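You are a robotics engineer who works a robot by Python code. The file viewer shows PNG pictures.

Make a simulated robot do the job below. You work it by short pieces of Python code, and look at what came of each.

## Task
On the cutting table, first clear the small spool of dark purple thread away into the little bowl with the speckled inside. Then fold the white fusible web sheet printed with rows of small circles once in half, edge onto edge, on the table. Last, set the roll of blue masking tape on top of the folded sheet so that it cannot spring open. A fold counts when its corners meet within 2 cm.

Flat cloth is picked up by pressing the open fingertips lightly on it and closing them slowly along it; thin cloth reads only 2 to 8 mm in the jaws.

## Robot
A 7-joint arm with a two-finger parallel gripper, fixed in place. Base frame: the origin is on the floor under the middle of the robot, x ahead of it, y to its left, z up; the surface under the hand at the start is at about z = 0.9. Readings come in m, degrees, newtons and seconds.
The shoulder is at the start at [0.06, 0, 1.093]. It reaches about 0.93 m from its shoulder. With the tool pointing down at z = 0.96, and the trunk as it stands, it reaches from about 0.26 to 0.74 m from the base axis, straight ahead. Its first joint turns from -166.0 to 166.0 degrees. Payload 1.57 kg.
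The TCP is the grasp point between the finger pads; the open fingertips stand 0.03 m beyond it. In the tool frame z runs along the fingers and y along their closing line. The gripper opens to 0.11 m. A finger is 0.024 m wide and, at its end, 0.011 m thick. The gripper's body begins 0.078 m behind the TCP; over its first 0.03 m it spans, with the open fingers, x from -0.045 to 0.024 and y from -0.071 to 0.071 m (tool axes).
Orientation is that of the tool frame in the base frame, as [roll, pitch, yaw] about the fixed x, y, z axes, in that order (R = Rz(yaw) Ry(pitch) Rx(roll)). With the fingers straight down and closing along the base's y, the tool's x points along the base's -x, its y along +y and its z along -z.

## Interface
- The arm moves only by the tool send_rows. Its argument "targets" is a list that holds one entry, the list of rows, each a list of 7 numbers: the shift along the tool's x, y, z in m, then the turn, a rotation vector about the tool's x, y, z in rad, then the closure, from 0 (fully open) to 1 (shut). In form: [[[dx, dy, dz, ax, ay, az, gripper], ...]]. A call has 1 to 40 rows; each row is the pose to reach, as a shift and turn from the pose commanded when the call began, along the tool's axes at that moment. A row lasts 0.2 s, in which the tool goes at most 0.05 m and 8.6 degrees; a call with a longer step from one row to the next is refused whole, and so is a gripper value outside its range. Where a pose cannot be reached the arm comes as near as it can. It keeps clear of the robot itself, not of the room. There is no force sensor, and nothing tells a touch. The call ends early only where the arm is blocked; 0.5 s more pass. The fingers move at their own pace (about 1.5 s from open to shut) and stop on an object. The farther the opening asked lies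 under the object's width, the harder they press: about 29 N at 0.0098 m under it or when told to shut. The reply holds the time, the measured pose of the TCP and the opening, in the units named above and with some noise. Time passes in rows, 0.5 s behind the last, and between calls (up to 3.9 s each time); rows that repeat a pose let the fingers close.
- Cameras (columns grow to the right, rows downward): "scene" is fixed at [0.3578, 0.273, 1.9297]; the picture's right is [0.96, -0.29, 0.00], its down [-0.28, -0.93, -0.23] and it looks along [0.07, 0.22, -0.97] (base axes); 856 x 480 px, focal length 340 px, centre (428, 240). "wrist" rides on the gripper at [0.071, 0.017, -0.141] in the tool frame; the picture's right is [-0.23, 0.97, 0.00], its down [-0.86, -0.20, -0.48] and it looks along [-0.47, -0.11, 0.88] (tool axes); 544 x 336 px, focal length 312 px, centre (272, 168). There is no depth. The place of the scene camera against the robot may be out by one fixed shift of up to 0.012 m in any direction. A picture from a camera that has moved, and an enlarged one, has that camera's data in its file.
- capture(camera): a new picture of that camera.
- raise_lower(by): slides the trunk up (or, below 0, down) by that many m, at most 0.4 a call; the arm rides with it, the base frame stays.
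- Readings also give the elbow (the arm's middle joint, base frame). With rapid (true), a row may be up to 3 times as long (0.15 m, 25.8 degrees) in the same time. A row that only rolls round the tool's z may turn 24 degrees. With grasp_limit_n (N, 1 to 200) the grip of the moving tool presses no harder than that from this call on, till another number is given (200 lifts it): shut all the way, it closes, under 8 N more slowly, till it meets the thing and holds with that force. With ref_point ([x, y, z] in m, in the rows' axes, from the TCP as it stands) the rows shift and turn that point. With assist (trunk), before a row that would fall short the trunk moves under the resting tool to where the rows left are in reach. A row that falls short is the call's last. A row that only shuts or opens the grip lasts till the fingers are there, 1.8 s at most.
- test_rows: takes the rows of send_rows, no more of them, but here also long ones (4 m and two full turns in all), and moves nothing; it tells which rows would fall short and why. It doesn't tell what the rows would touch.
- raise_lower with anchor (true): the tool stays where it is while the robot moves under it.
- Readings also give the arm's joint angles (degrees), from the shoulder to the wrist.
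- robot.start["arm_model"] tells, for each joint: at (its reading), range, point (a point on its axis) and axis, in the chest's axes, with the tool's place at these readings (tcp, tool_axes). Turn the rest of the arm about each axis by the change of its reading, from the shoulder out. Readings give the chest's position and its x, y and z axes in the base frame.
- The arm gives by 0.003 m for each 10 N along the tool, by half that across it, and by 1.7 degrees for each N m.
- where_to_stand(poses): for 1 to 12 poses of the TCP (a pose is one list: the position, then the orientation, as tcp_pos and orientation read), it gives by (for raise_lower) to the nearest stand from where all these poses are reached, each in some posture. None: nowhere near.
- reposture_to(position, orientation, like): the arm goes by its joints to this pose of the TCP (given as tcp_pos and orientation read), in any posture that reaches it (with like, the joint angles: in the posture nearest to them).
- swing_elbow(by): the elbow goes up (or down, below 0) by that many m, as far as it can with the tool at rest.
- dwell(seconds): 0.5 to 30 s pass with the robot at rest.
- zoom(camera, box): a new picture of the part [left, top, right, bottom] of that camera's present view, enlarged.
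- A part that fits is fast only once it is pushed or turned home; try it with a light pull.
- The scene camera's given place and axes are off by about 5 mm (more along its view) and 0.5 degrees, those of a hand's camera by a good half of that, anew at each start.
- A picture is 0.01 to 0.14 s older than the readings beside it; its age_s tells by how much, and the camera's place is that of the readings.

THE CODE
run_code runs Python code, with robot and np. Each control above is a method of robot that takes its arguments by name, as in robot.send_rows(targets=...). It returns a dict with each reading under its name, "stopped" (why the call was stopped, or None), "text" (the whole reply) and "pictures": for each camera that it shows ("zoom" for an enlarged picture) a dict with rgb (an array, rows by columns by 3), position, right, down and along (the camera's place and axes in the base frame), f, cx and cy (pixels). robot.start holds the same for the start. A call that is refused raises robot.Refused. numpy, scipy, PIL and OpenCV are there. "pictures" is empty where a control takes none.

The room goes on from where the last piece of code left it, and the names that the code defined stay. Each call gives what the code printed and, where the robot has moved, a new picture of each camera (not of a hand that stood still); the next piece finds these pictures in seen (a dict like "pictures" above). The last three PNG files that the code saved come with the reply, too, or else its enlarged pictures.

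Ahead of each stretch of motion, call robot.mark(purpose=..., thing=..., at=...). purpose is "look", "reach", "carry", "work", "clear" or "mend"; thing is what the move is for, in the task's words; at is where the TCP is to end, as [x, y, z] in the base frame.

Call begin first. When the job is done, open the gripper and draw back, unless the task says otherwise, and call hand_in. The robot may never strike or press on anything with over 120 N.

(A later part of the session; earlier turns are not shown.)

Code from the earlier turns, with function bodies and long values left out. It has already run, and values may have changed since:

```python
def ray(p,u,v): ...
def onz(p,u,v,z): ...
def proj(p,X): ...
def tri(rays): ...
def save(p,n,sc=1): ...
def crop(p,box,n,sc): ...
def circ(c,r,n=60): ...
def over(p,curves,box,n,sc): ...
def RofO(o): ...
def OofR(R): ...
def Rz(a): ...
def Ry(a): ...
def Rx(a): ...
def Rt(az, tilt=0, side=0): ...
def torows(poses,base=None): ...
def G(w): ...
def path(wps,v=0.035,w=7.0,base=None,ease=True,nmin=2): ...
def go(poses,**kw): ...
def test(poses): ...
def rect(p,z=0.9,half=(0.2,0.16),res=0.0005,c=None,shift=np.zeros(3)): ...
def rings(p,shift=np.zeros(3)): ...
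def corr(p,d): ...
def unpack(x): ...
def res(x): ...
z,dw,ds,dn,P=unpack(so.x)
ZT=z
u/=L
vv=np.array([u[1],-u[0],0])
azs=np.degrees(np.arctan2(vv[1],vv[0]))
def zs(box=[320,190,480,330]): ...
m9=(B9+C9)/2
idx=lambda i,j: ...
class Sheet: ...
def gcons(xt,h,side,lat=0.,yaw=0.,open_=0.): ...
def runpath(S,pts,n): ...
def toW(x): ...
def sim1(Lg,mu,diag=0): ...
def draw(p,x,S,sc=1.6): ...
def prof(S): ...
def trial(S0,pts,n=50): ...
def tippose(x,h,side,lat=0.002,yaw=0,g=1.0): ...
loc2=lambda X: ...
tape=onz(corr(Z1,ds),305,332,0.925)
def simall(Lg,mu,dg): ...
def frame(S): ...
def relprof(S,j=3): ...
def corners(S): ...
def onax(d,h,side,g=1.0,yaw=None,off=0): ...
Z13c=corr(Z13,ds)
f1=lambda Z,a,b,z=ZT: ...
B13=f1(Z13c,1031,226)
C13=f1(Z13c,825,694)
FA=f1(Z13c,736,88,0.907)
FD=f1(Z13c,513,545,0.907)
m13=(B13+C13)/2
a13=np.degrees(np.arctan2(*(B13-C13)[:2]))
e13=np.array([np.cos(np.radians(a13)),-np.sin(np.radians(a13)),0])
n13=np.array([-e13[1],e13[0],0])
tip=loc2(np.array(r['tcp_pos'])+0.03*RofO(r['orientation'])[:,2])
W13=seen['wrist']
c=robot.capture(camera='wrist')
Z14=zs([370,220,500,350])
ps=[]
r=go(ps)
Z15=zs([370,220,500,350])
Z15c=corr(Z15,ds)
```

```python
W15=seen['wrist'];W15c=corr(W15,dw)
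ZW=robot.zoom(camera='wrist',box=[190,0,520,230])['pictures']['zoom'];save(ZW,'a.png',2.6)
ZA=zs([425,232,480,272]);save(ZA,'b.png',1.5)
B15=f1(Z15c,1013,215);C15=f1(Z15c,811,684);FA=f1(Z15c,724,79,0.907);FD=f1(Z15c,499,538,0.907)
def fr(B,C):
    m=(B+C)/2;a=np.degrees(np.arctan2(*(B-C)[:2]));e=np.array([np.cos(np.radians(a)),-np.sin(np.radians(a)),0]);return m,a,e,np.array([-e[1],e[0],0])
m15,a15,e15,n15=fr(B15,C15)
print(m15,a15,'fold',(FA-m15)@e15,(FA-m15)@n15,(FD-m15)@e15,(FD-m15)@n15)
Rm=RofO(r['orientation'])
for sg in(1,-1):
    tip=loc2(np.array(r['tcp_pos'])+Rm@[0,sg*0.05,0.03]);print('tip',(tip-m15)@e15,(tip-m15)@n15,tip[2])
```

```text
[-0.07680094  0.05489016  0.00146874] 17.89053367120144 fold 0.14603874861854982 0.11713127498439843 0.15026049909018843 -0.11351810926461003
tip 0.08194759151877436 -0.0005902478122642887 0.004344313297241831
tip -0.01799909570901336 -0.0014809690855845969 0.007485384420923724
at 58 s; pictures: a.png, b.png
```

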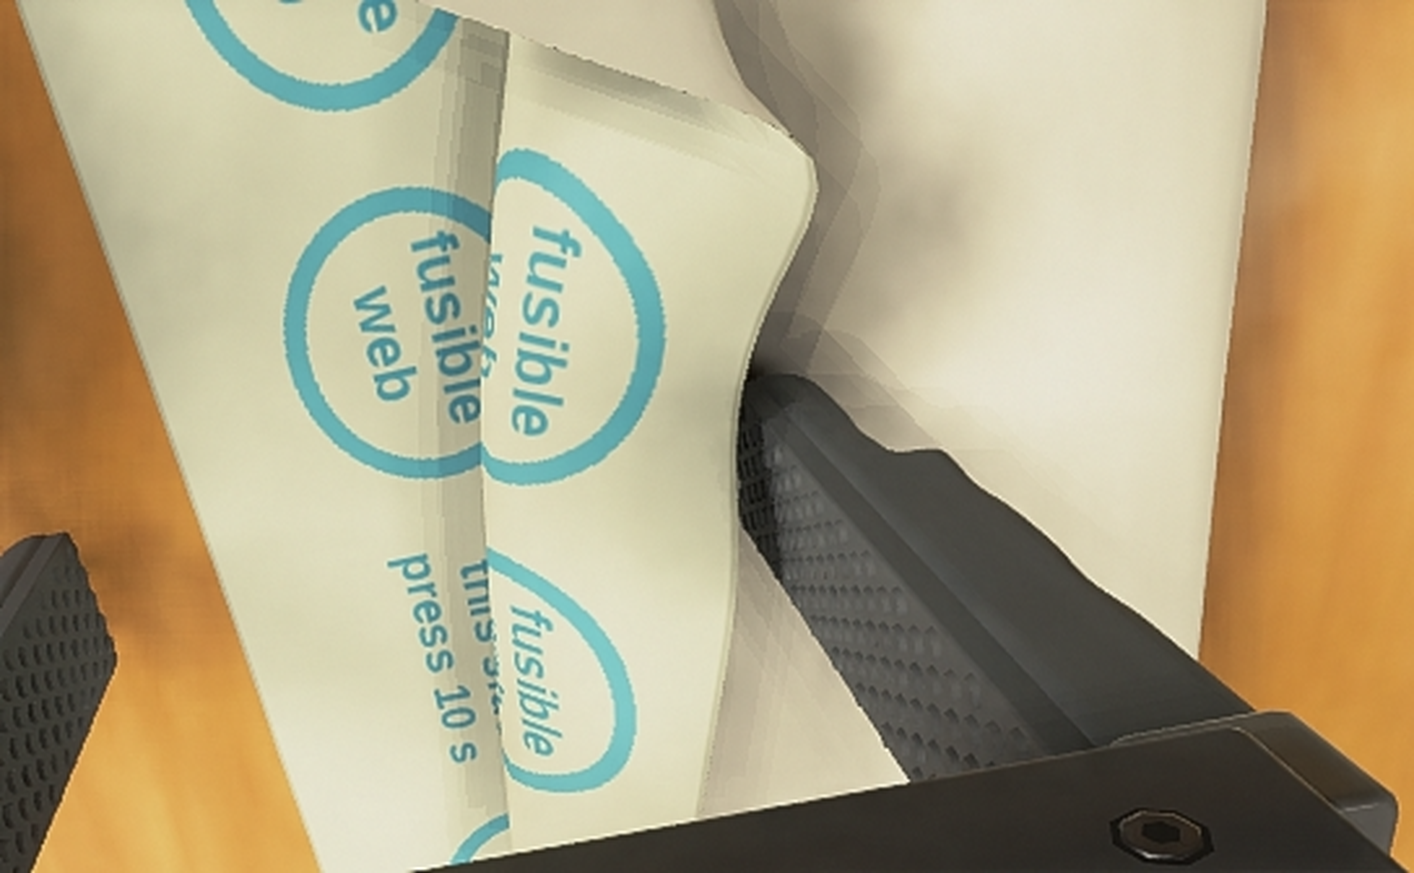

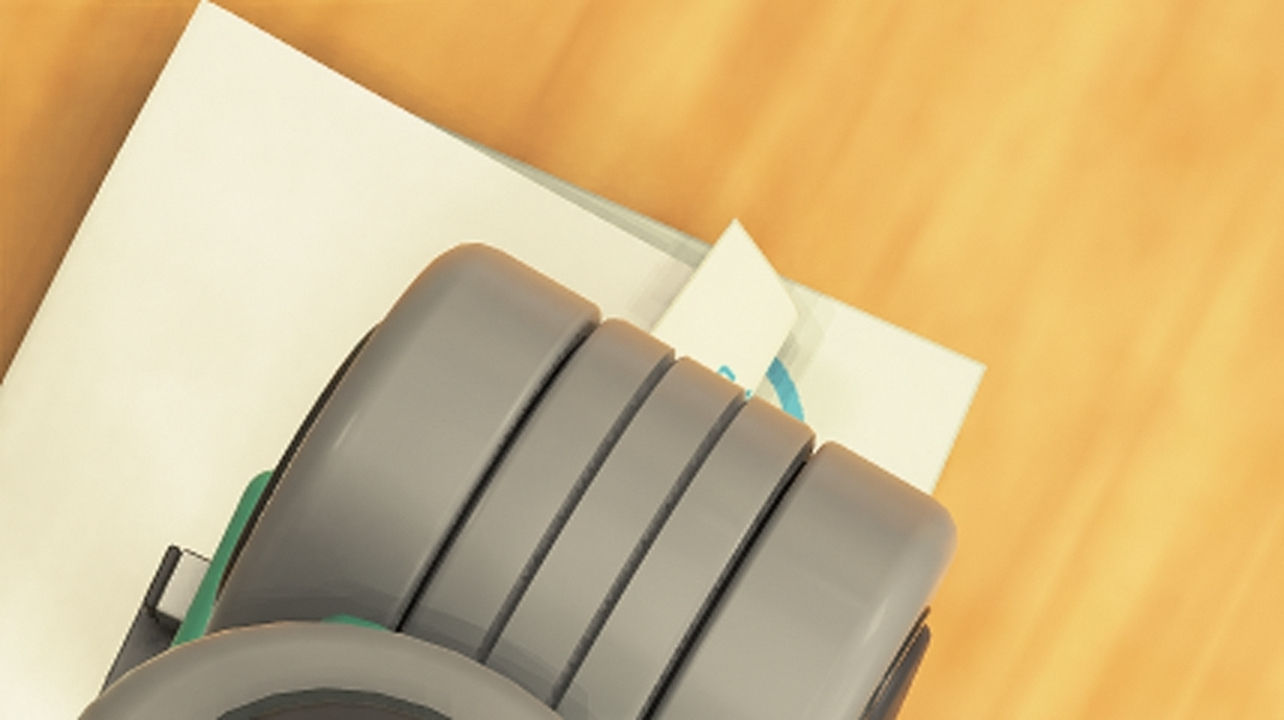

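```python
m12,a12,e12=m15,a13,e15
g0=G(0.10)
ps=path([onax(0.032+0.016,0.014,-2,g=g0)],v=0.005)
robot.mark(purpose='work',thing='white fusible web sheet',at=list(map(float,ps[-1][0])))
r=go(ps)
Z16=zs([370,220,500,350]);Z16c=corr(Z16,ds);save(Z16,'a.png',1.8)
```

```text
clock: 59.0
tcp_pos: [0.4245, 0.3766, 0.9448]
orientation: [-178.2, 0.1, -131.8]
finger_gap: 0.1003
joint angles: [-47.4, 15.3, 31.5, 71.2, 4.1, 61.8, -4.2]
elbow: [0.1805, 0.1346, 1.3306]
joints allow a turn about the tool's z of: [170.0, -160.0]
trunk travel left (down, up): [-0.505, 0.085]
chest position: [0.0002, 0.0001, 1.0978]
chest axes: [[1.0, 0.0, 0.0], [0.0, 1.0, -0.0001], [0.0, 0.0001, 1.0]]
err [-0.0013 -0.0015 -0.0002] [0.21 0.08 0.04]
at 59 s; pictures: scene, wrist, a.png
```

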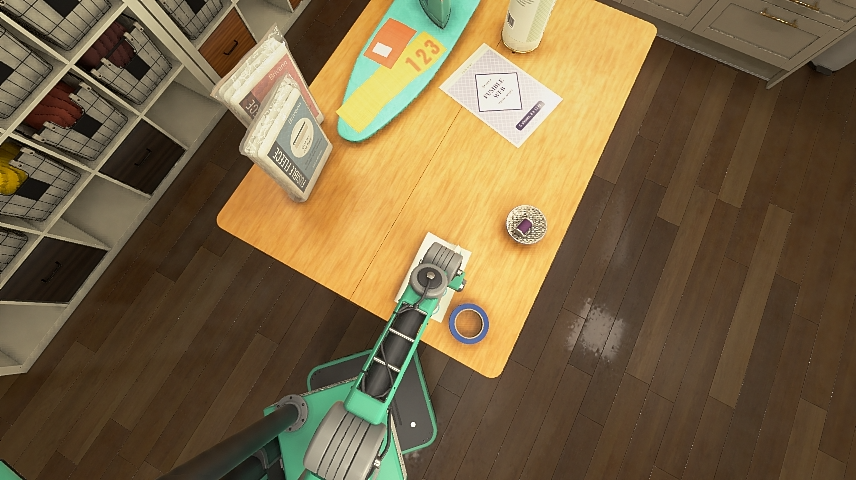

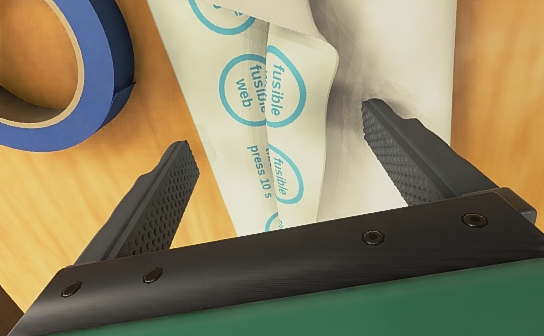

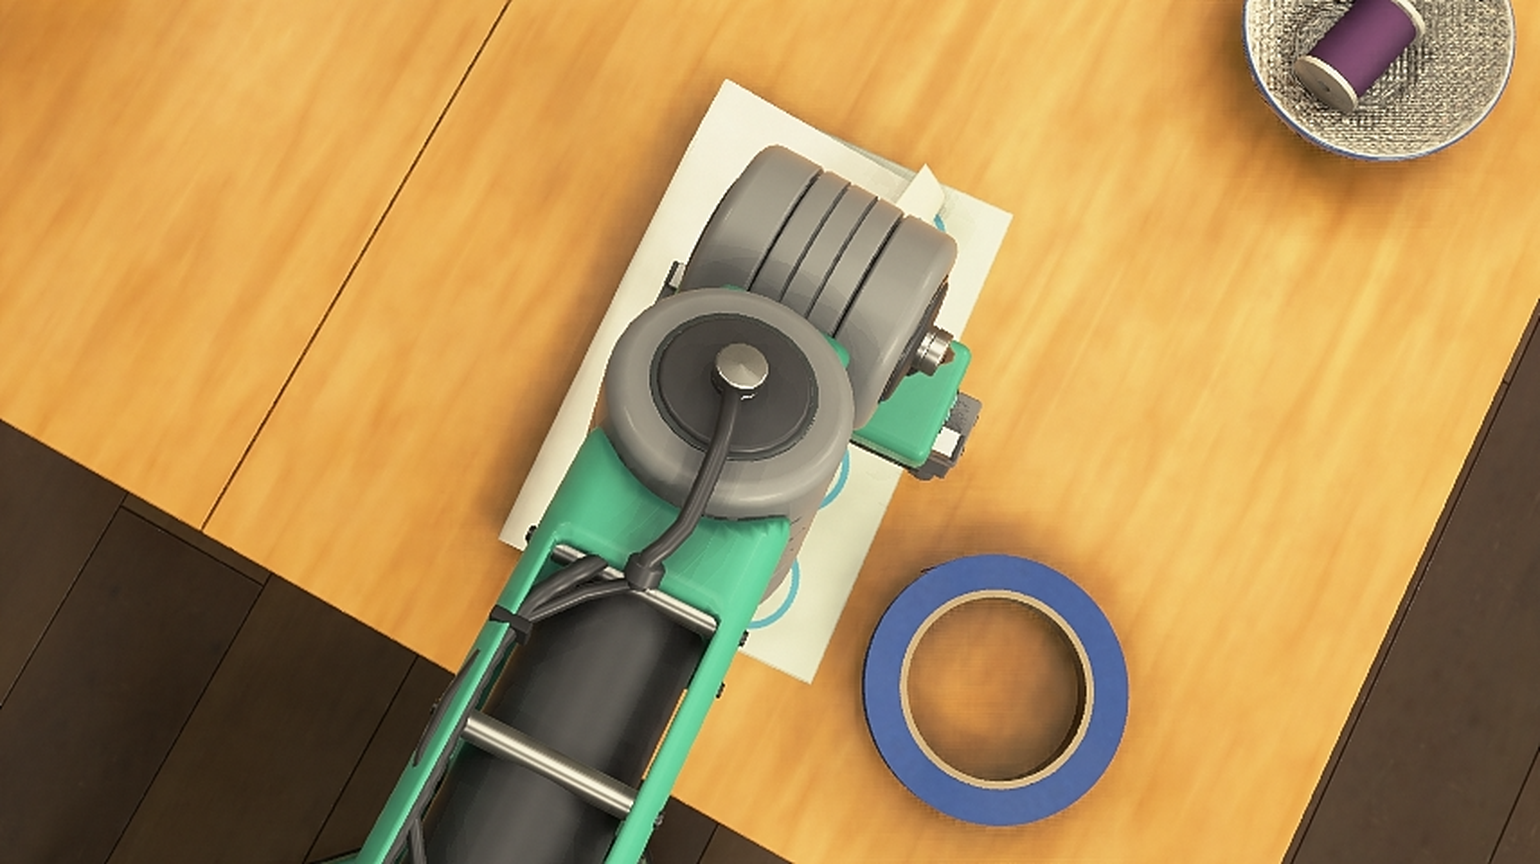

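```python
W16=seen['wrist'];W16c=corr(W16,dw)
ZW2=robot.zoom(camera='wrist',box=[160,0,490,230])['pictures']['zoom'];save(ZW2,'a.png',2.6)
ZA2=zs([425,232,480,272]);save(ZA2,'b.png',1.5)
def sl(X):
    q=loc2(X)-m15*[1,1,0];return np.array([q@e15,q@n15,q[2]]).round(4)
ZW2c=corr(ZW2,dw);ZWc=corr(ZW,dw)
print(sl(W16c['position']),sl(W15c['position']))
```

```text
[ 0.0702 -0.0718  0.1841] [ 0.0531 -0.0726  0.1769]
at 59 s; pictures: a.png, b.png
```

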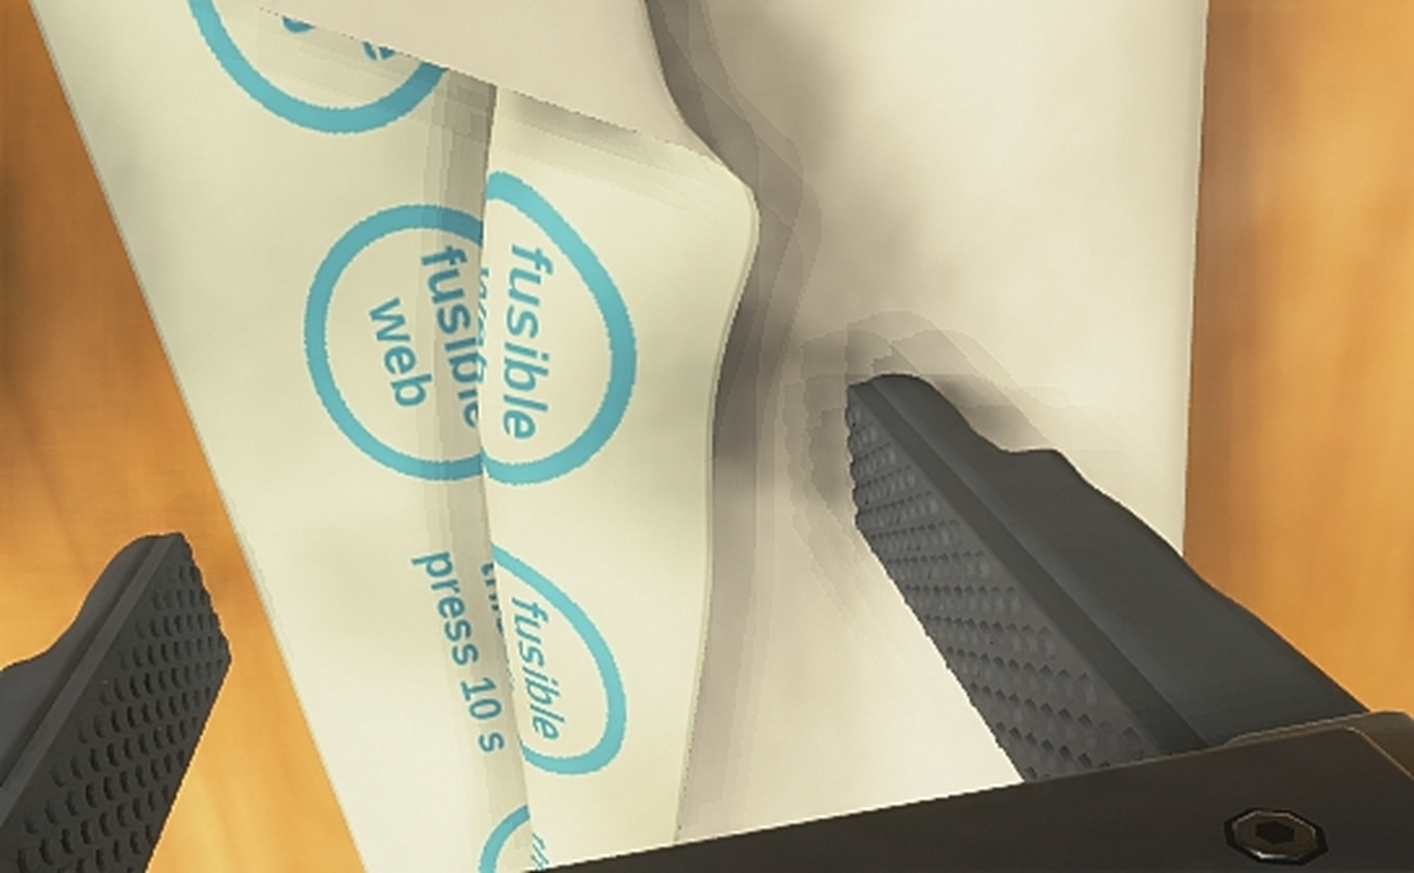

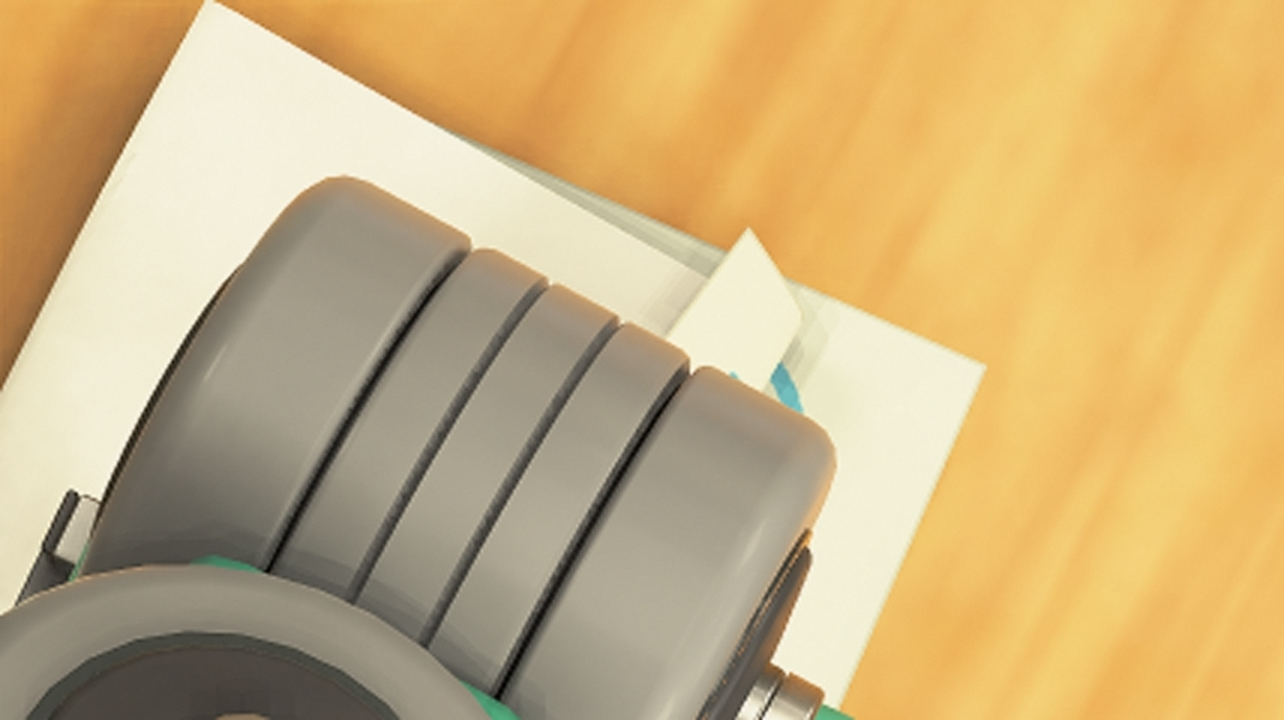

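```python
for nm,(a,b) in {'edge mid':(712,500),'edge +y':(680,820),'edge kink':(757,210),'apex mid':(487,500),'apex+':(528,850),'ring1 right':(636,360),'ring1 bottom':(525,485),'ring2 right':(626,708),'ring2 bottom':(575,773),'fold':(1195,300),'BC':(230,510)}.items():
    print(nm,[sl(onz(ZW2c,a/2.6,b/2.6,0.901+h))[:2].tolist() for h in(0,0.01,0.02,0.03)])
ZA2c=corr(ZA2,ds)
for nm,(a,b) in {'A':(749,228),'apexA':(801,318),'foldA':(212,0),'B':(987,366),'flapedge':(700,276)}.items():
    print(nm,[sl(onz(ZA2c,a/1.5,b/1.5,0.901+h))[:2].tolist() for h in(0,0.01,0.02,0.03,0.04,0.05)])
print((np.array(r['tcp_pos'])))
```

```text
edge mid [[0.0793, 0.0075], [0.0788, 0.0032], [0.0783, -0.0011], [0.0778, -0.0054]]
edge +y [[0.063, 0.0718], [0.0634, 0.064], [0.0638, 0.0562], [0.0642, 0.0484]]
edge kink [[0.0928, -0.0363], [0.0916, -0.0382], [0.0904, -0.0402], [0.0891, -0.0421]]
apex mid [[0.0429, -0.0008], [0.0444, -0.0046], [0.0458, -0.0085], [0.0473, -0.0123]]
apex+ [[0.0327, 0.0728], [0.0347, 0.0649], [0.0368, 0.0571], [0.0388, 0.0492]]
ring1 right [[0.0714, -0.0184], [0.0713, -0.0213], [0.0713, -0.0242], [0.0712, -0.0271]]
ring1 bottom [[0.0497, -0.002], [0.0508, -0.0058], [0.0519, -0.0095], [0.053, -0.0133]]
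ring2 right [[0.0577, 0.0445], [0.0584, 0.0382], [0.0591, 0.0319], [0.0597, 0.0255]]
ring2 bottom [[0.0456, 0.0567], [0.0469, 0.0497], [0.0483, 0.0427], [0.0496, 0.0357]]
fold [[0.1547, -0.0084], [0.1501, -0.0118], [0.1455, -0.0152], [0.1409, -0.0187]]
BC [[-0.0, -0.0087], [0.0038, -0.0121], [0.0076, -0.0156], [0.0114, -0.019]]
A [[0.0454, 0.1201], [0.0453, 0.1177], [0.0452, 0.1153], [0.0451, 0.1129], [0.045, 0.1105], [0.0449, 0.1081]]
apexA [[0.0313, 0.1094], [0.0313, 0.1071], [0.0314, 0.1048], [0.0314, 0.1025], [0.0314, 0.1002], [0.0314, 0.0979]]
foldA [[0.1449, 0.119], [0.1438, 0.1166], [0.1427, 0.1143], [0.1416, 0.1119], [0.1405, 0.1095], [0.1394, 0.1071]]
B [[-0.0005, 0.1147], [-0.0002, 0.1123], [0.0002, 0.11], [0.0005, 0.1076], [0.0009, 0.1053], [0.0012, 0.1029]]
flapedge [[0.0497, 0.109], [0.0496, 0.1067], [0.0494, 0.1044], [0.0493, 0.1021], [0.0491, 0.0999], [0.049, 0.0976]]
[0.4245 0.3766 0.9448]
at 59 s; pictures: none, as the robot has not moved
```

```python
def anch(x,h,phi,gap,y=0.008,m=None,a=None):
    # pose by the outer corner of the outer fingertip, in the folded sheet's frame
    m=m15 if m is None else m; a=a15 if a is None else a
    e=np.array([np.cos(np.radians(a)),-np.sin(np.radians(a)),0]);n=np.array([-e[1],e[0],0])
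    q=m+x*e+y*n; P_=m9+q[0]*u+q[1]*vv; P_[2]=0.901+h
    R=Rt(azs+a,0,-phi)
    return (P_-R@np.array([0,gap/2+0.009,0.03]),R,G(gap))
ps=[anch(0.111,0.014,7,0.10,0.001),anch(0.116,0.016,13,0.10,0.003),anch(0.121,0.018,19,0.092,0.005)]
ps+=[anch(0.124,0.018,24,g_) for g_ in (0.08,0.068,0.056,0.044,0.032,0.02,0.008,0.004)]
ps+=[anch(0.12,0.013,21,0.004),anch(0.114,0.007,18,0.004),anch(0.109,0.002,18,0.004),anch(0.108,-0.001,18,0.004)]
t=test(ps)
robot.mark(purpose='mend',thing='white fusible web sheet',at=list(map(float,ps[-1][0])))
if 'every row' in t['text']:
    r=go(ps)
    Z17=zs([370,220,500,350]);Z17c=corr(Z17,ds);save(Z17,'a.png',1.8)
```

```text
every row is in reach
clock: 62.2
tcp_pos: [0.3868, 0.424, 0.934]
orientation: [-162.2, -0.1, -131.5]
finger_gap: 0.0039
joint angles: [-65.1, 25.8, 27.7, 65.1, 37.8, 61.4, -16.9]
elbow: [0.1518, 0.1947, 1.3034]
joints allow a turn about the tool's z of: [230.0, -150.0]
trunk travel left (down, up): [-0.505, 0.085]
chest position: [0.0001, -0.0001, 1.0979]
chest axes: [[1.0, 0.0, 0.0001], [0.0, 1.0, 0.0], [-0.0001, 0.0, 1.0]]
err [-0.0009  0.0018  0.0021] [ 0.06  0.22 -0.21]
at 62 s; pictures: scene, wrist, a.png
```

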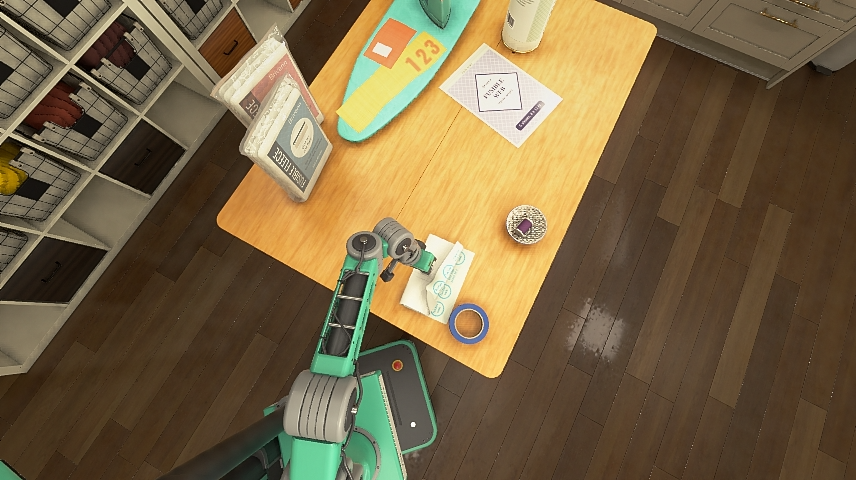

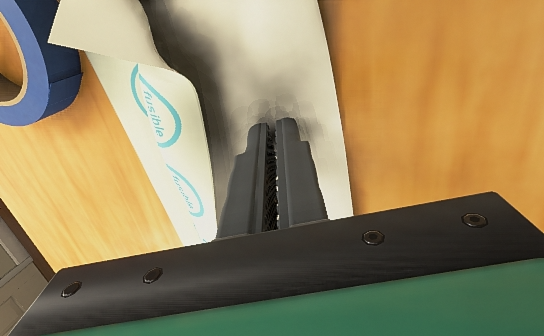

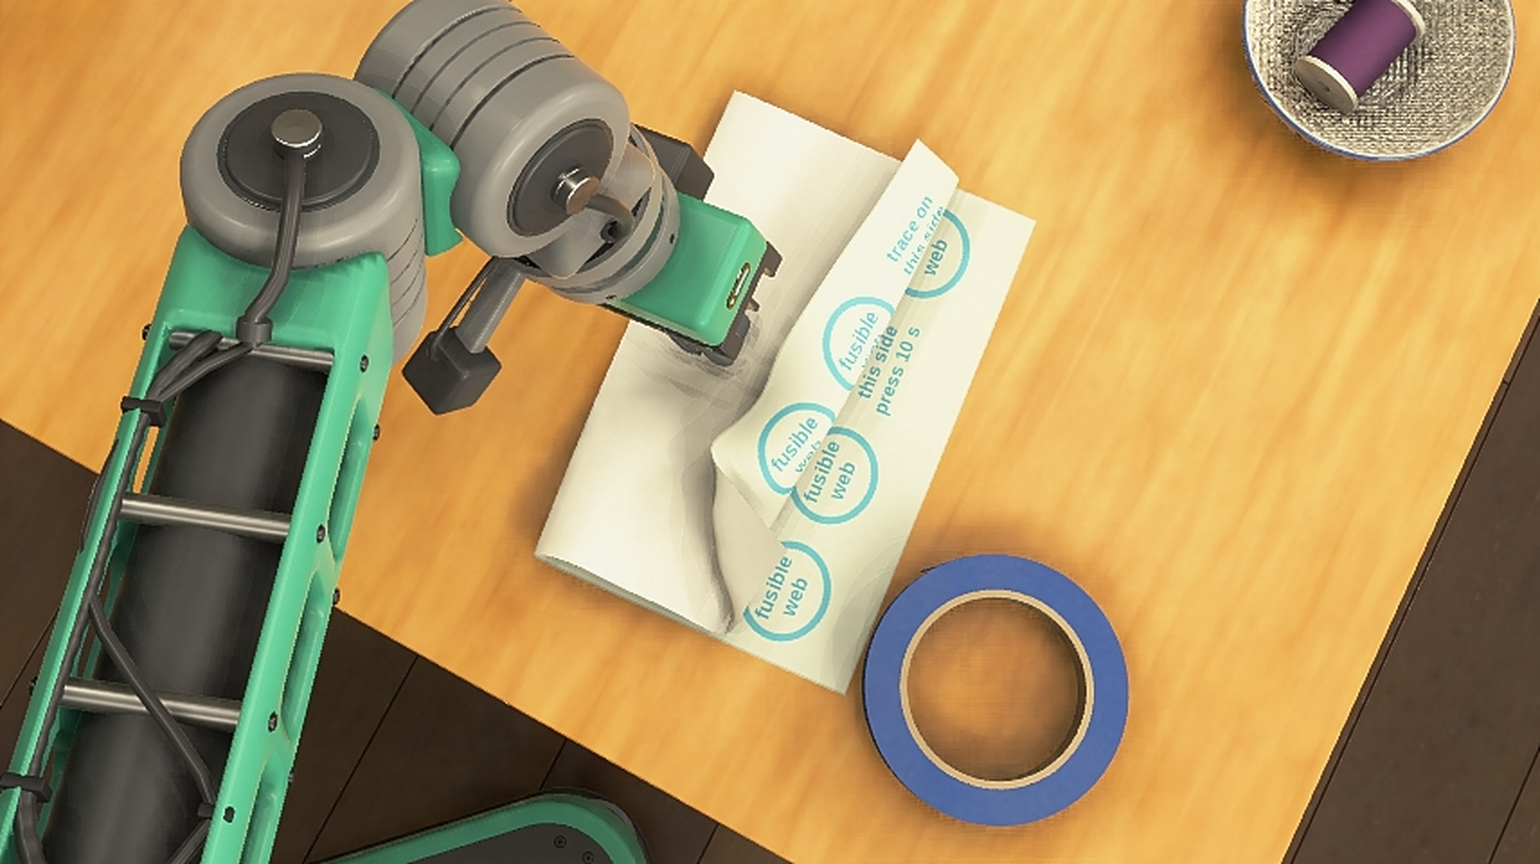

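```python
W17=seen['wrist'];W17c=corr(W17,dw);save(W17,'b.png',2.5)
B17=f1(Z17c,1036,220);C17=f1(Z17c,845,694)
m17,a17,e17,n17=fr(B17,C17);print(m17,a17)
def sl(X):
    q=loc2(X)-m17*[1,1,0];return np.array([q@e17,q@n17,q[2]]).round(4)
Rm=RofO(r['orientation']);print('anchor',sl(np.array(r['tcp_pos'])+Rm@[0,0.011,0.03]),'inner back',sl(np.array(r['tcp_pos'])+Rm@[0,-0.013,0.03]))
for nm,(a,b) in {'foldA':(735,91),'foldD':(535,556),'A':(918,138),'D':(785,545),'kink':(712,450),'edge mid':(770,375),'apex mid':(840,412),'row2D':(730,632)}.items():
    print(nm,[sl(onz(Z17c,a/1.8,b/1.8,0.901+h))[:2].tolist() for h in(0,0.02,0.04)])
for a,b,c_,d_,nm in[(785,545,49,42,'D'),(712,450,192,80,'kink'),(800,403,180,128,'x')]:
    X,e_=tri([ray(Z17c,a/1.8,b/1.8),ray(W17c,c_,d_)]);print(nm,sl(X),e_)
for h in(0.01,0.02,0.03):print(h,sl(onz(W17c,210,150,0.901+h)),sl(onz(W17c,215,200,0.901+h)))
save(zs([395,260,465,325]),'a.png',1.6)
```

```text
[-0.08831038  0.0609133   0.00146874] 19.076003046801056
anchor [0.1226 0.0091 0.0011] inner back [0.0998 0.0085 0.0084]
foldA [[0.1501, 0.1164], [0.1481, 0.1116], [0.1462, 0.1069]]
foldD [[0.1483, -0.1131], [0.1463, -0.1133], [0.1444, -0.1136]]
A [[0.0639, 0.1289], [0.0636, 0.1239], [0.0633, 0.1189]]
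D [[0.0487, -0.0654], [0.0487, -0.0665], [0.0487, -0.0677]]
kink [[0.0948, -0.0397], [0.0939, -0.0414], [0.093, -0.043]]
edge mid [[0.084, 0.0013], [0.0833, -0.0011], [0.0826, -0.0036]]
apex mid [[0.0487, -0.0016], [0.0488, -0.0041], [0.0488, -0.0065]]
row2D [[0.0563, -0.1094], [0.0561, -0.1097], [0.056, -0.11]]
D [ 0.0488 -0.0692  0.0605] [np.float64(0.0003400025911867199), np.float64(0.0003400025911866972)]
kink [ 0.0932 -0.0412  0.0386] [np.float64(0.0016991077476894443), np.float64(0.0016991077476895206)]
x [ 0.0656 -0.0105  0.0254] [np.float64(0.0026293258195493508), np.float64(0.0026293258195491742)]
0.01 [0.0678 0.0093 0.01  ] [0.0565 0.048  0.01  ]
0.02 [0.0751 0.0047 0.02  ] [0.0645 0.0409 0.02  ]
0.03 [0.0824 0.0001 0.03  ] [0.0725 0.0337 0.03  ]
at 63 s; pictures: b.png, a.png
```

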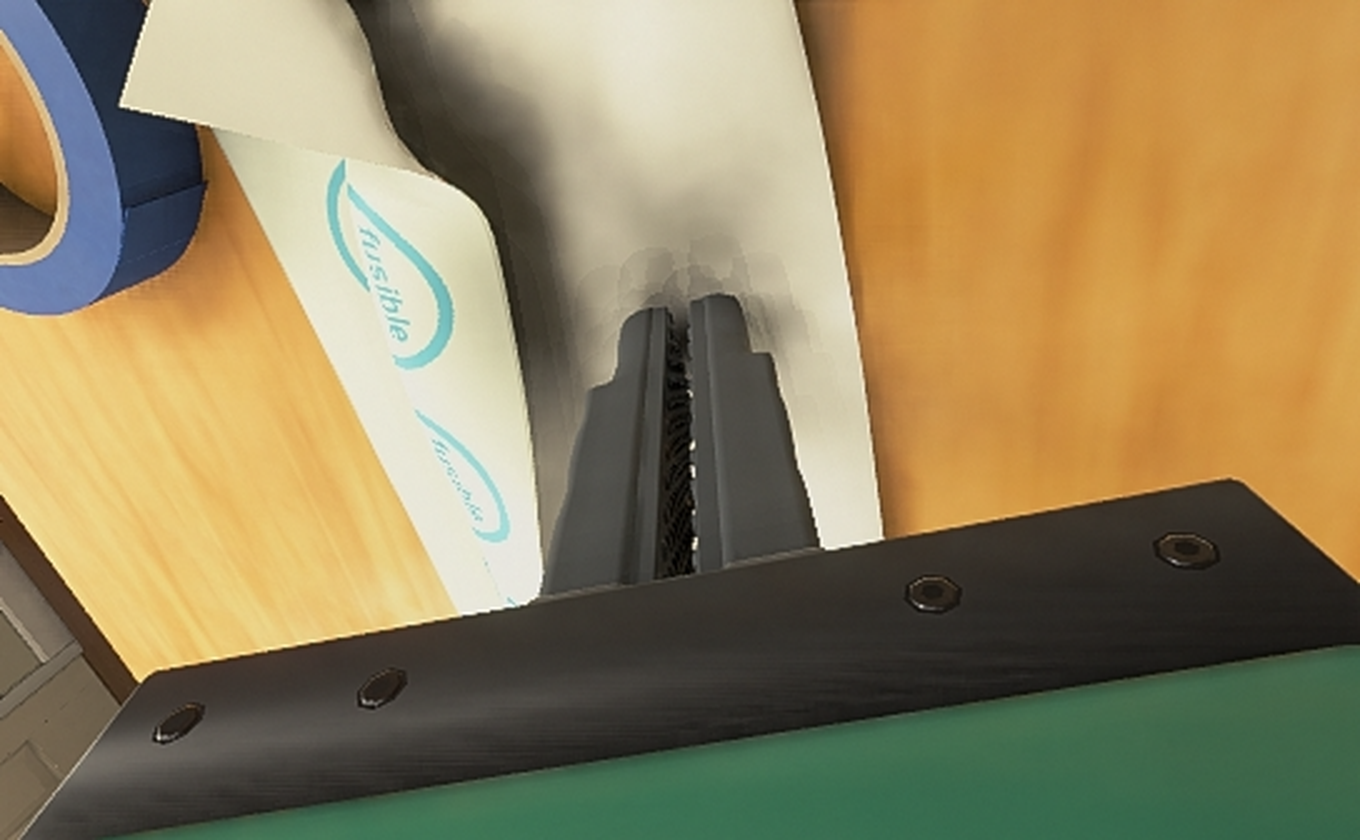

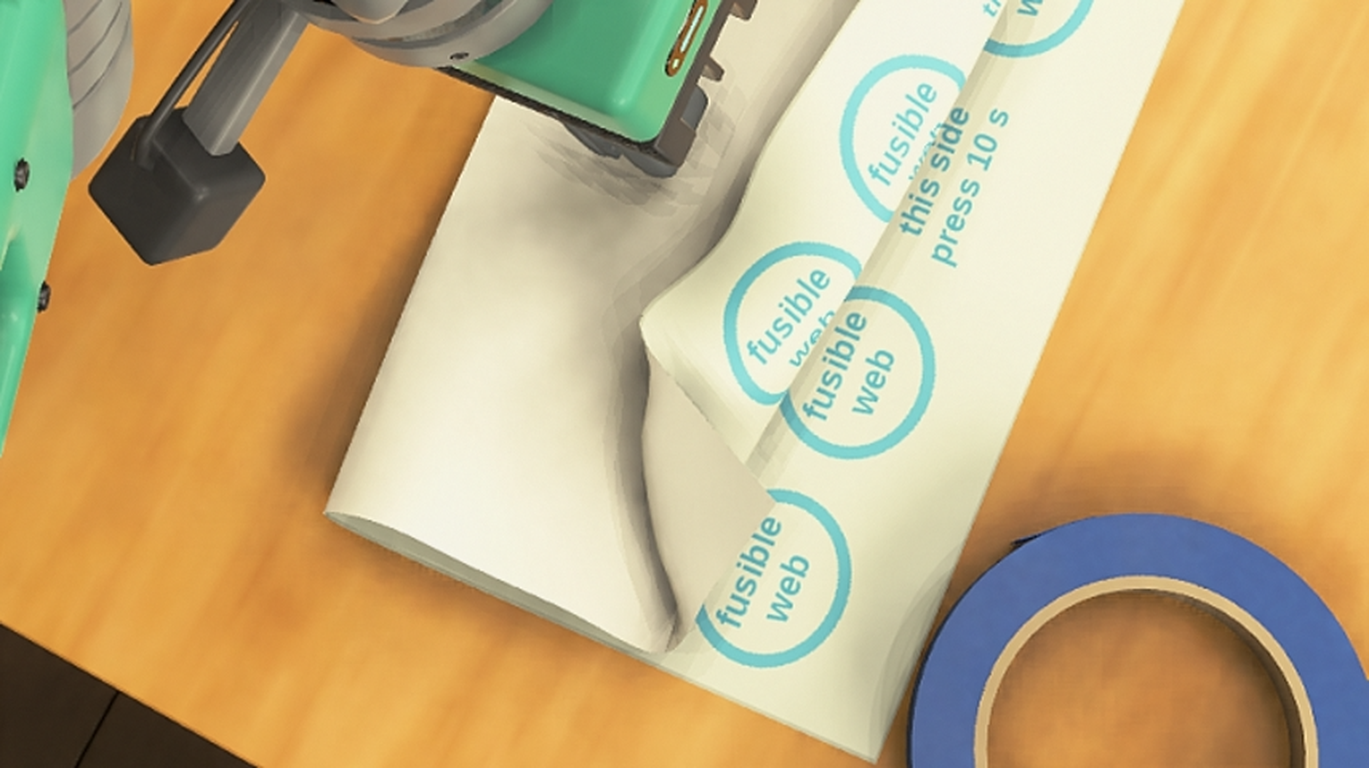

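```python
gs_=np.array([0.012,0.02,0.028,0.036,0.044,0.052,0.06,0.068,0.076,0.083,0.089,0.094,0.098])
ph=np.interp(gs_,[0.004,0.04,0.06,0.08,0.094,0.098],[18,22,20,13,6,3.5])
ps=[anch(0.108,-0.001,p_,g_) for p_,g_ in zip(ph,gs_)]+[anch(0.108,-0.001,1.5,0.098)]
robot.mark(purpose='mend',thing='white fusible web sheet',at=list(map(float,ps[-1][0])))
r=go(ps)
Z18=zs([370,220,500,350]);Z18c=corr(Z18,ds);save(Z18,'a.png',1.8)
W18=seen['wrist']
```

```text
clock: 65.9
tcp_pos: [0.4299, 0.386, 0.9324]
orientation: [-178.6, 0.0, -131.4]
finger_gap: 0.098
joint angles: [-47.3, 17.7, 32.2, 68.7, 3.0, 61.5, -3.9]
elbow: [0.1882, 0.1401, 1.3213]
joints allow a turn about the tool's z of: [170.0, -160.0]
trunk travel left (down, up): [-0.505, 0.085]
chest position: [-0.0001, -0.0, 1.0978]
chest axes: [[1.0, 0.0, 0.0003], [0.0, 1.0, -0.0001], [-0.0003, 0.0001, 1.0]]
err [0.0001 0.0008 0.0009] [ 0.07  0.08 -0.11]
at 66 s; pictures: scene, wrist, a.png
```

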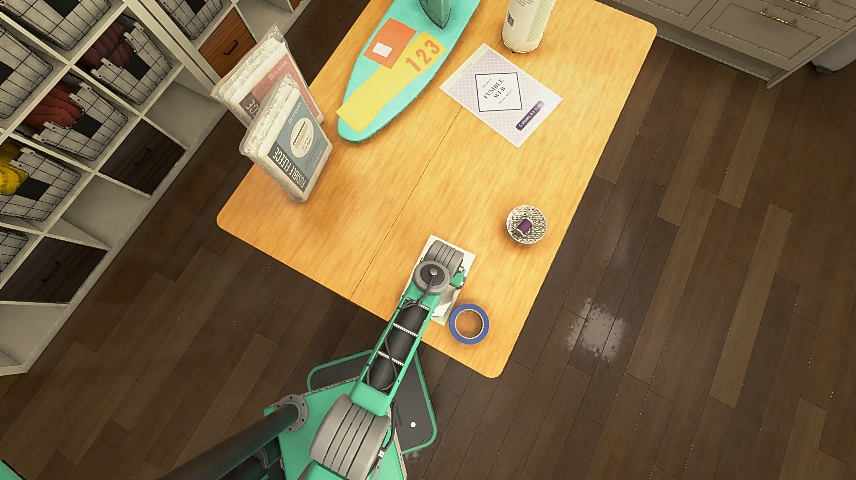

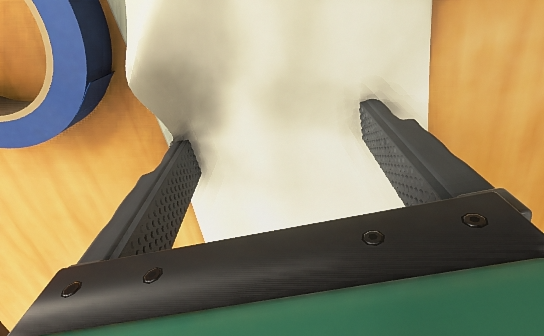

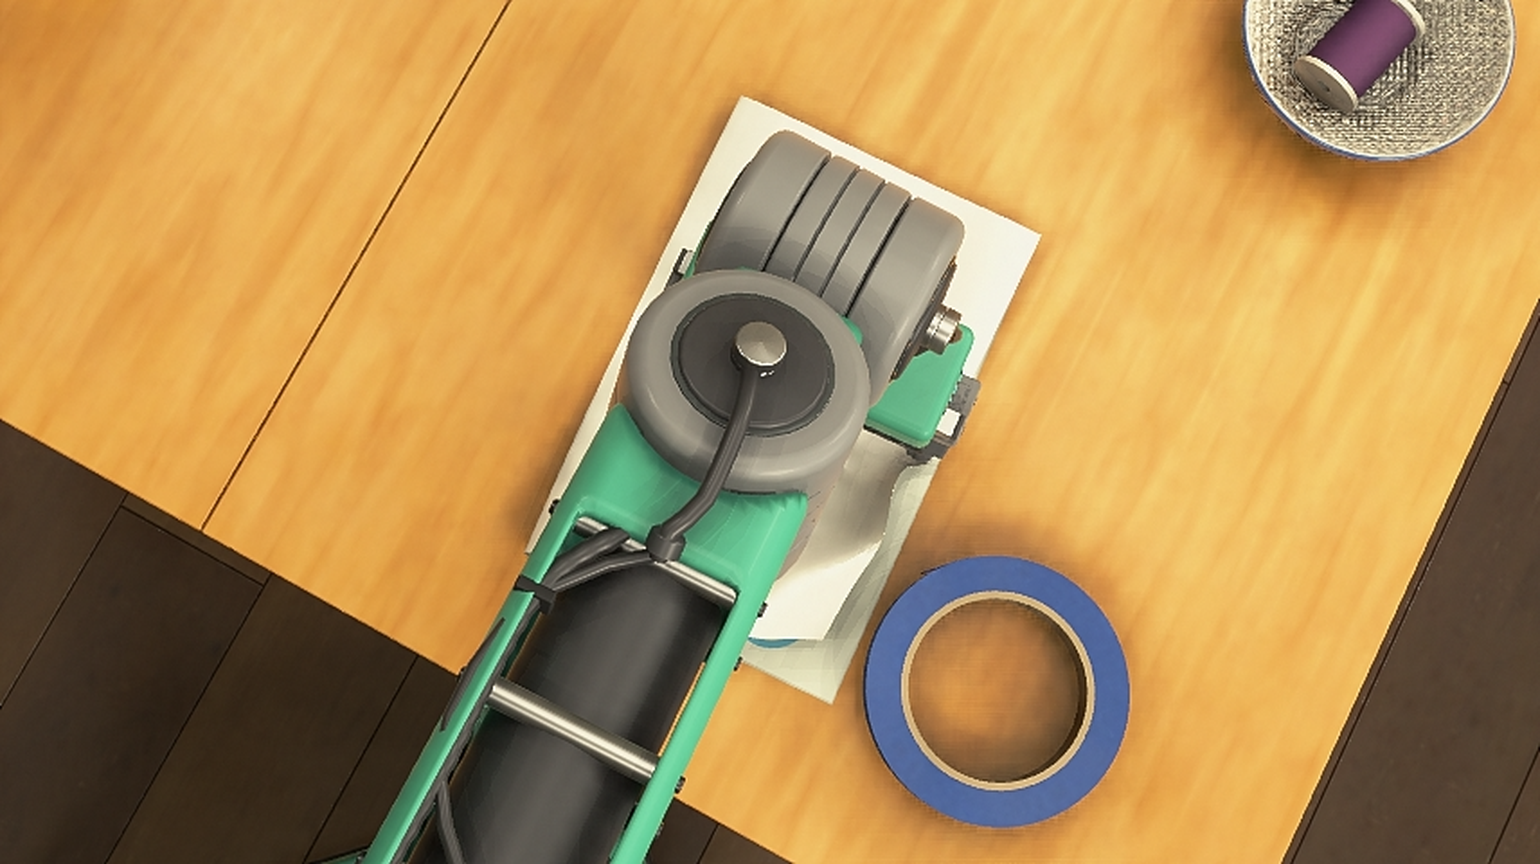

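```python
ps=[anch(0.108,0.003,1.5,0.098),anch(0.108,0.009,1.5,0.098),anch(0.108,0.017,3,0.098,0.005),anch(0.106,0.027,6,0.098,-0.002),anch(0.104,0.036,9,0.098,-0.012),anch(0.102,0.042,12,0.098,-0.022)]
robot.mark(purpose='mend',thing='white fusible web sheet',at=list(map(float,ps[-1][0])))
r=go(ps)
Z19=zs([370,220,500,350]);Z19c=corr(Z19,ds);save(Z19,'a.png',1.8)
W19=seen['wrist'];W19c=corr(W19,dw)
```

```text
clock: 67.6
tcp_pos: [0.4091, 0.3636, 0.9856]
orientation: [-168.2, 0.2, -131.5]
finger_gap: 0.098
joint angles: [-55.9, 10.7, 30.0, 74.8, 26.8, 63.4, -16.9]
elbow: [0.1483, 0.1316, 1.3443]
joints allow a turn about the tool's z of: [240.0, -150.0]
trunk travel left (down, up): [-0.505, 0.085]
chest position: [0.0004, -0.0, 1.0978]
chest axes: [[1.0, 0.0, -0.0002], [0.0, 1.0, -0.0001], [0.0002, 0.0001, 1.0]]
err [-0.0003  0.0005  0.0012] [ 0.28  0.02 -0.21]
at 68 s; pictures: scene, wrist, a.png
```

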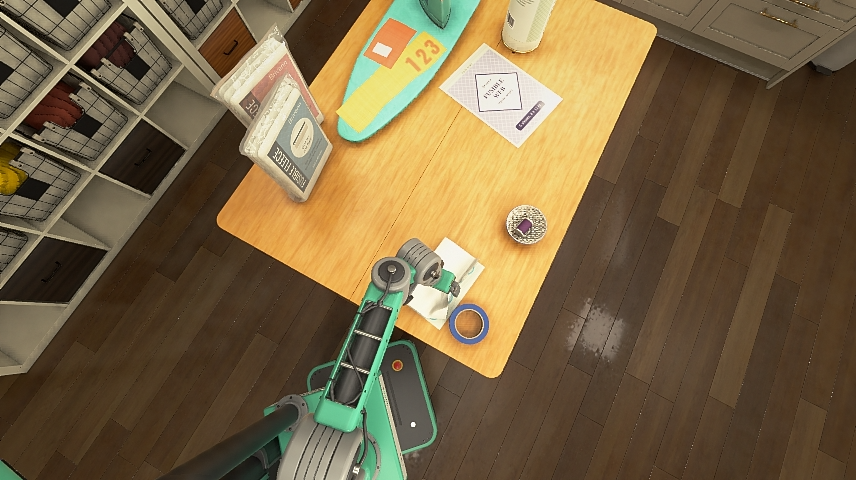

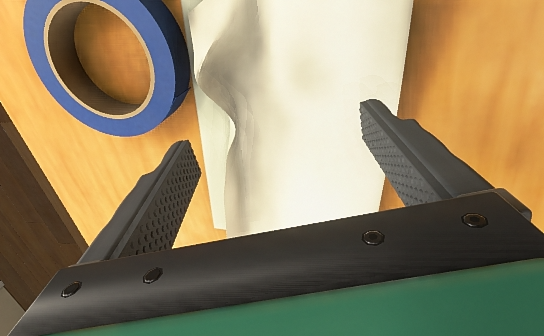

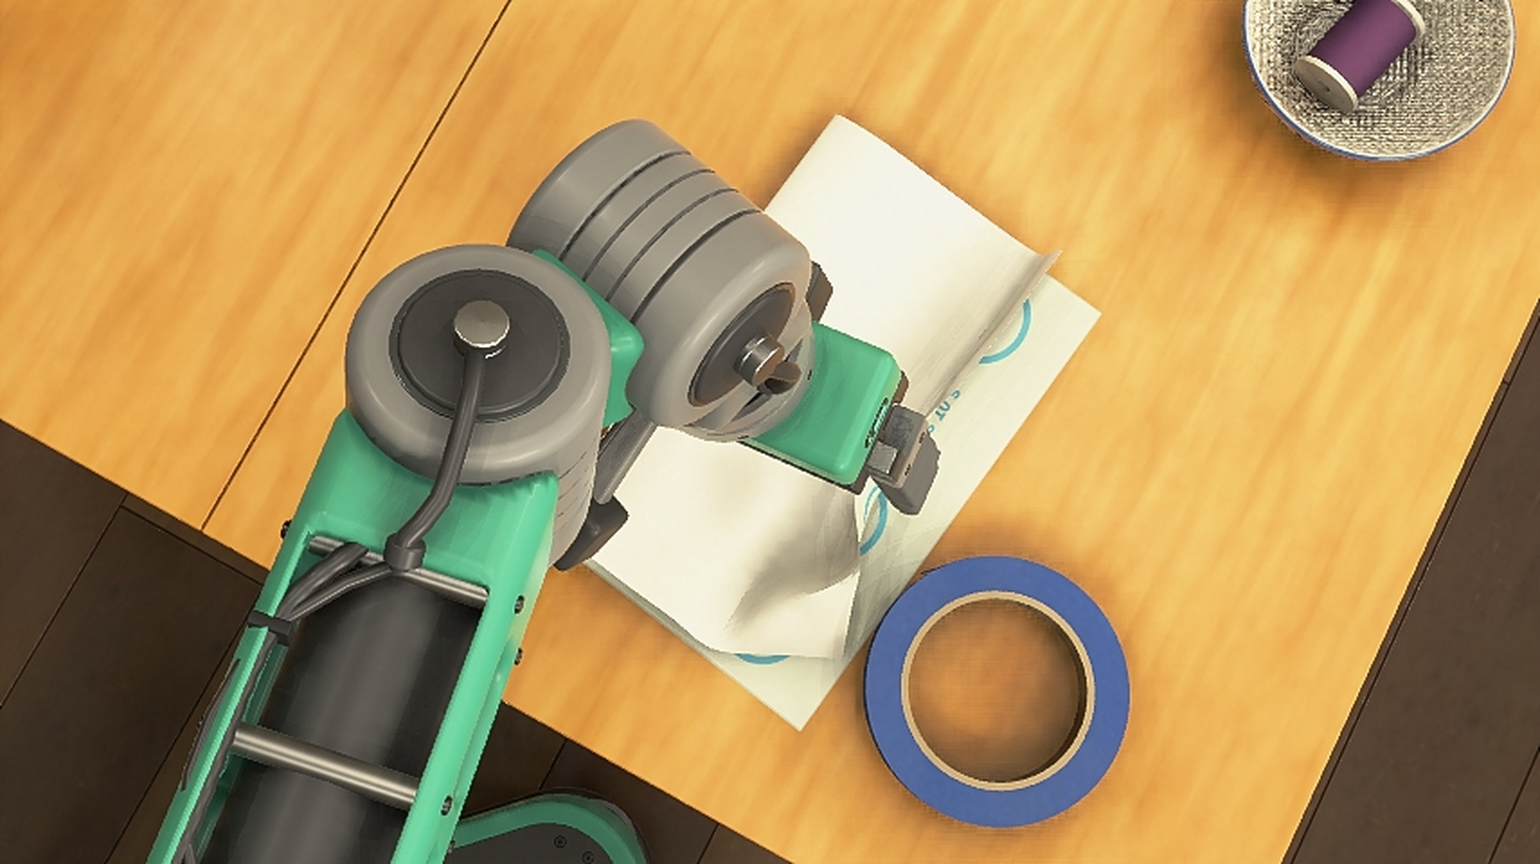

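```python
B19=f1(Z19c,1101,314);C19=f1(Z19c,801,731)
m19,a19,e19,n19=fr(B19,C19);print(m19,a19,np.linalg.norm(B19-C19))
def mksl(m,e,n):
    def f(X):
        q=loc2(X)-m*[1,1,0];return np.array([q@e,q@n,q[2]]).round(4)
    return f
sl=mksl(m19,e19,n19)
Rm=RofO(r['orientation']);pm=np.array(r['tcp_pos']);print('outer tip',sl(pm+Rm@[0,0.055,0.03]),'inner tip',sl(pm+Rm@[0,-0.055,0.03]),'cam',sl(W19c['position']),'scene',sl(Z19c['position']),'tape',sl(tape))
for nm,(a,b) in {'foldA':(838,114),'A':(1060,251),'D':(842,658),'kink':(862,556),'row2D':(705,650)}.items():
    print(nm,[sl(onz(Z19c,a/1.8,b/1.8,0.901+h))[:2].tolist() for h in(0,0.02,0.04,0.06)])
for nm,(a,b) in {'fold1':(412,10),'fold2':(402,100),'fold3':(385,190),'kink':(196,78),'mid':(235,125),'edge':(227,200)}.items():
    print(nm,[sl(onz(W19c,a,b,0.901+h))[:2].tolist() for h in(0,0.02,0.04,0.06)])
save(robot.zoom(camera='wrist',box=[150,0,450,240])['pictures']['zoom'],'a.png',2.6)
save(zs([410,232,490,335]),'b.png',2)
```

```text
[-0.11128036  0.04208158  0.00146874] 5.287384468373687 0.2276642274306852
outer tip [ 0.1258 -0.0269  0.044 ] inner tip [ 0.0206 -0.0038  0.0665] cam [ 0.087  -0.0617  0.173 ] scene [ 0.0396 -0.1112  1.0125] tape [-0.0559 -0.0499  0.024 ]
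foldA [[0.1501, 0.1179], [0.1479, 0.1133], [0.1457, 0.1088], [0.1435, 0.1043]]
A [[0.0313, 0.1267], [0.0315, 0.122], [0.0317, 0.1173], [0.0318, 0.1126]]
D [[0.004, -0.0783], [0.0047, -0.079], [0.0054, -0.0796], [0.0061, -0.0803]]
kink [[0.0228, -0.0377], [0.0232, -0.0391], [0.0235, -0.0406], [0.0238, -0.042]]
row2D [[0.0538, -0.1115], [0.0535, -0.1115], [0.0533, -0.1115], [0.053, -0.1115]]
fold1 [[0.1507, -0.0557], [0.1433, -0.0564], [0.1359, -0.0571], [0.1286, -0.0578]]
fold2 [[0.1543, -0.0108], [0.1465, -0.0167], [0.1387, -0.0226], [0.131, -0.0285]]
fold3 [[0.1546, 0.0488], [0.1468, 0.036], [0.139, 0.0232], [0.1311, 0.0104]]
kink [[0.0399, -0.0233], [0.0454, -0.0277], [0.0508, -0.0321], [0.0563, -0.0366]]
mid [[0.0596, 0.0041], [0.0628, -0.0035], [0.066, -0.0111], [0.0691, -0.0187]]
edge [[0.0507, 0.0577], [0.0549, 0.0439], [0.0591, 0.0301], [0.0633, 0.0163]]
at 68 s; pictures: a.png, b.png
```

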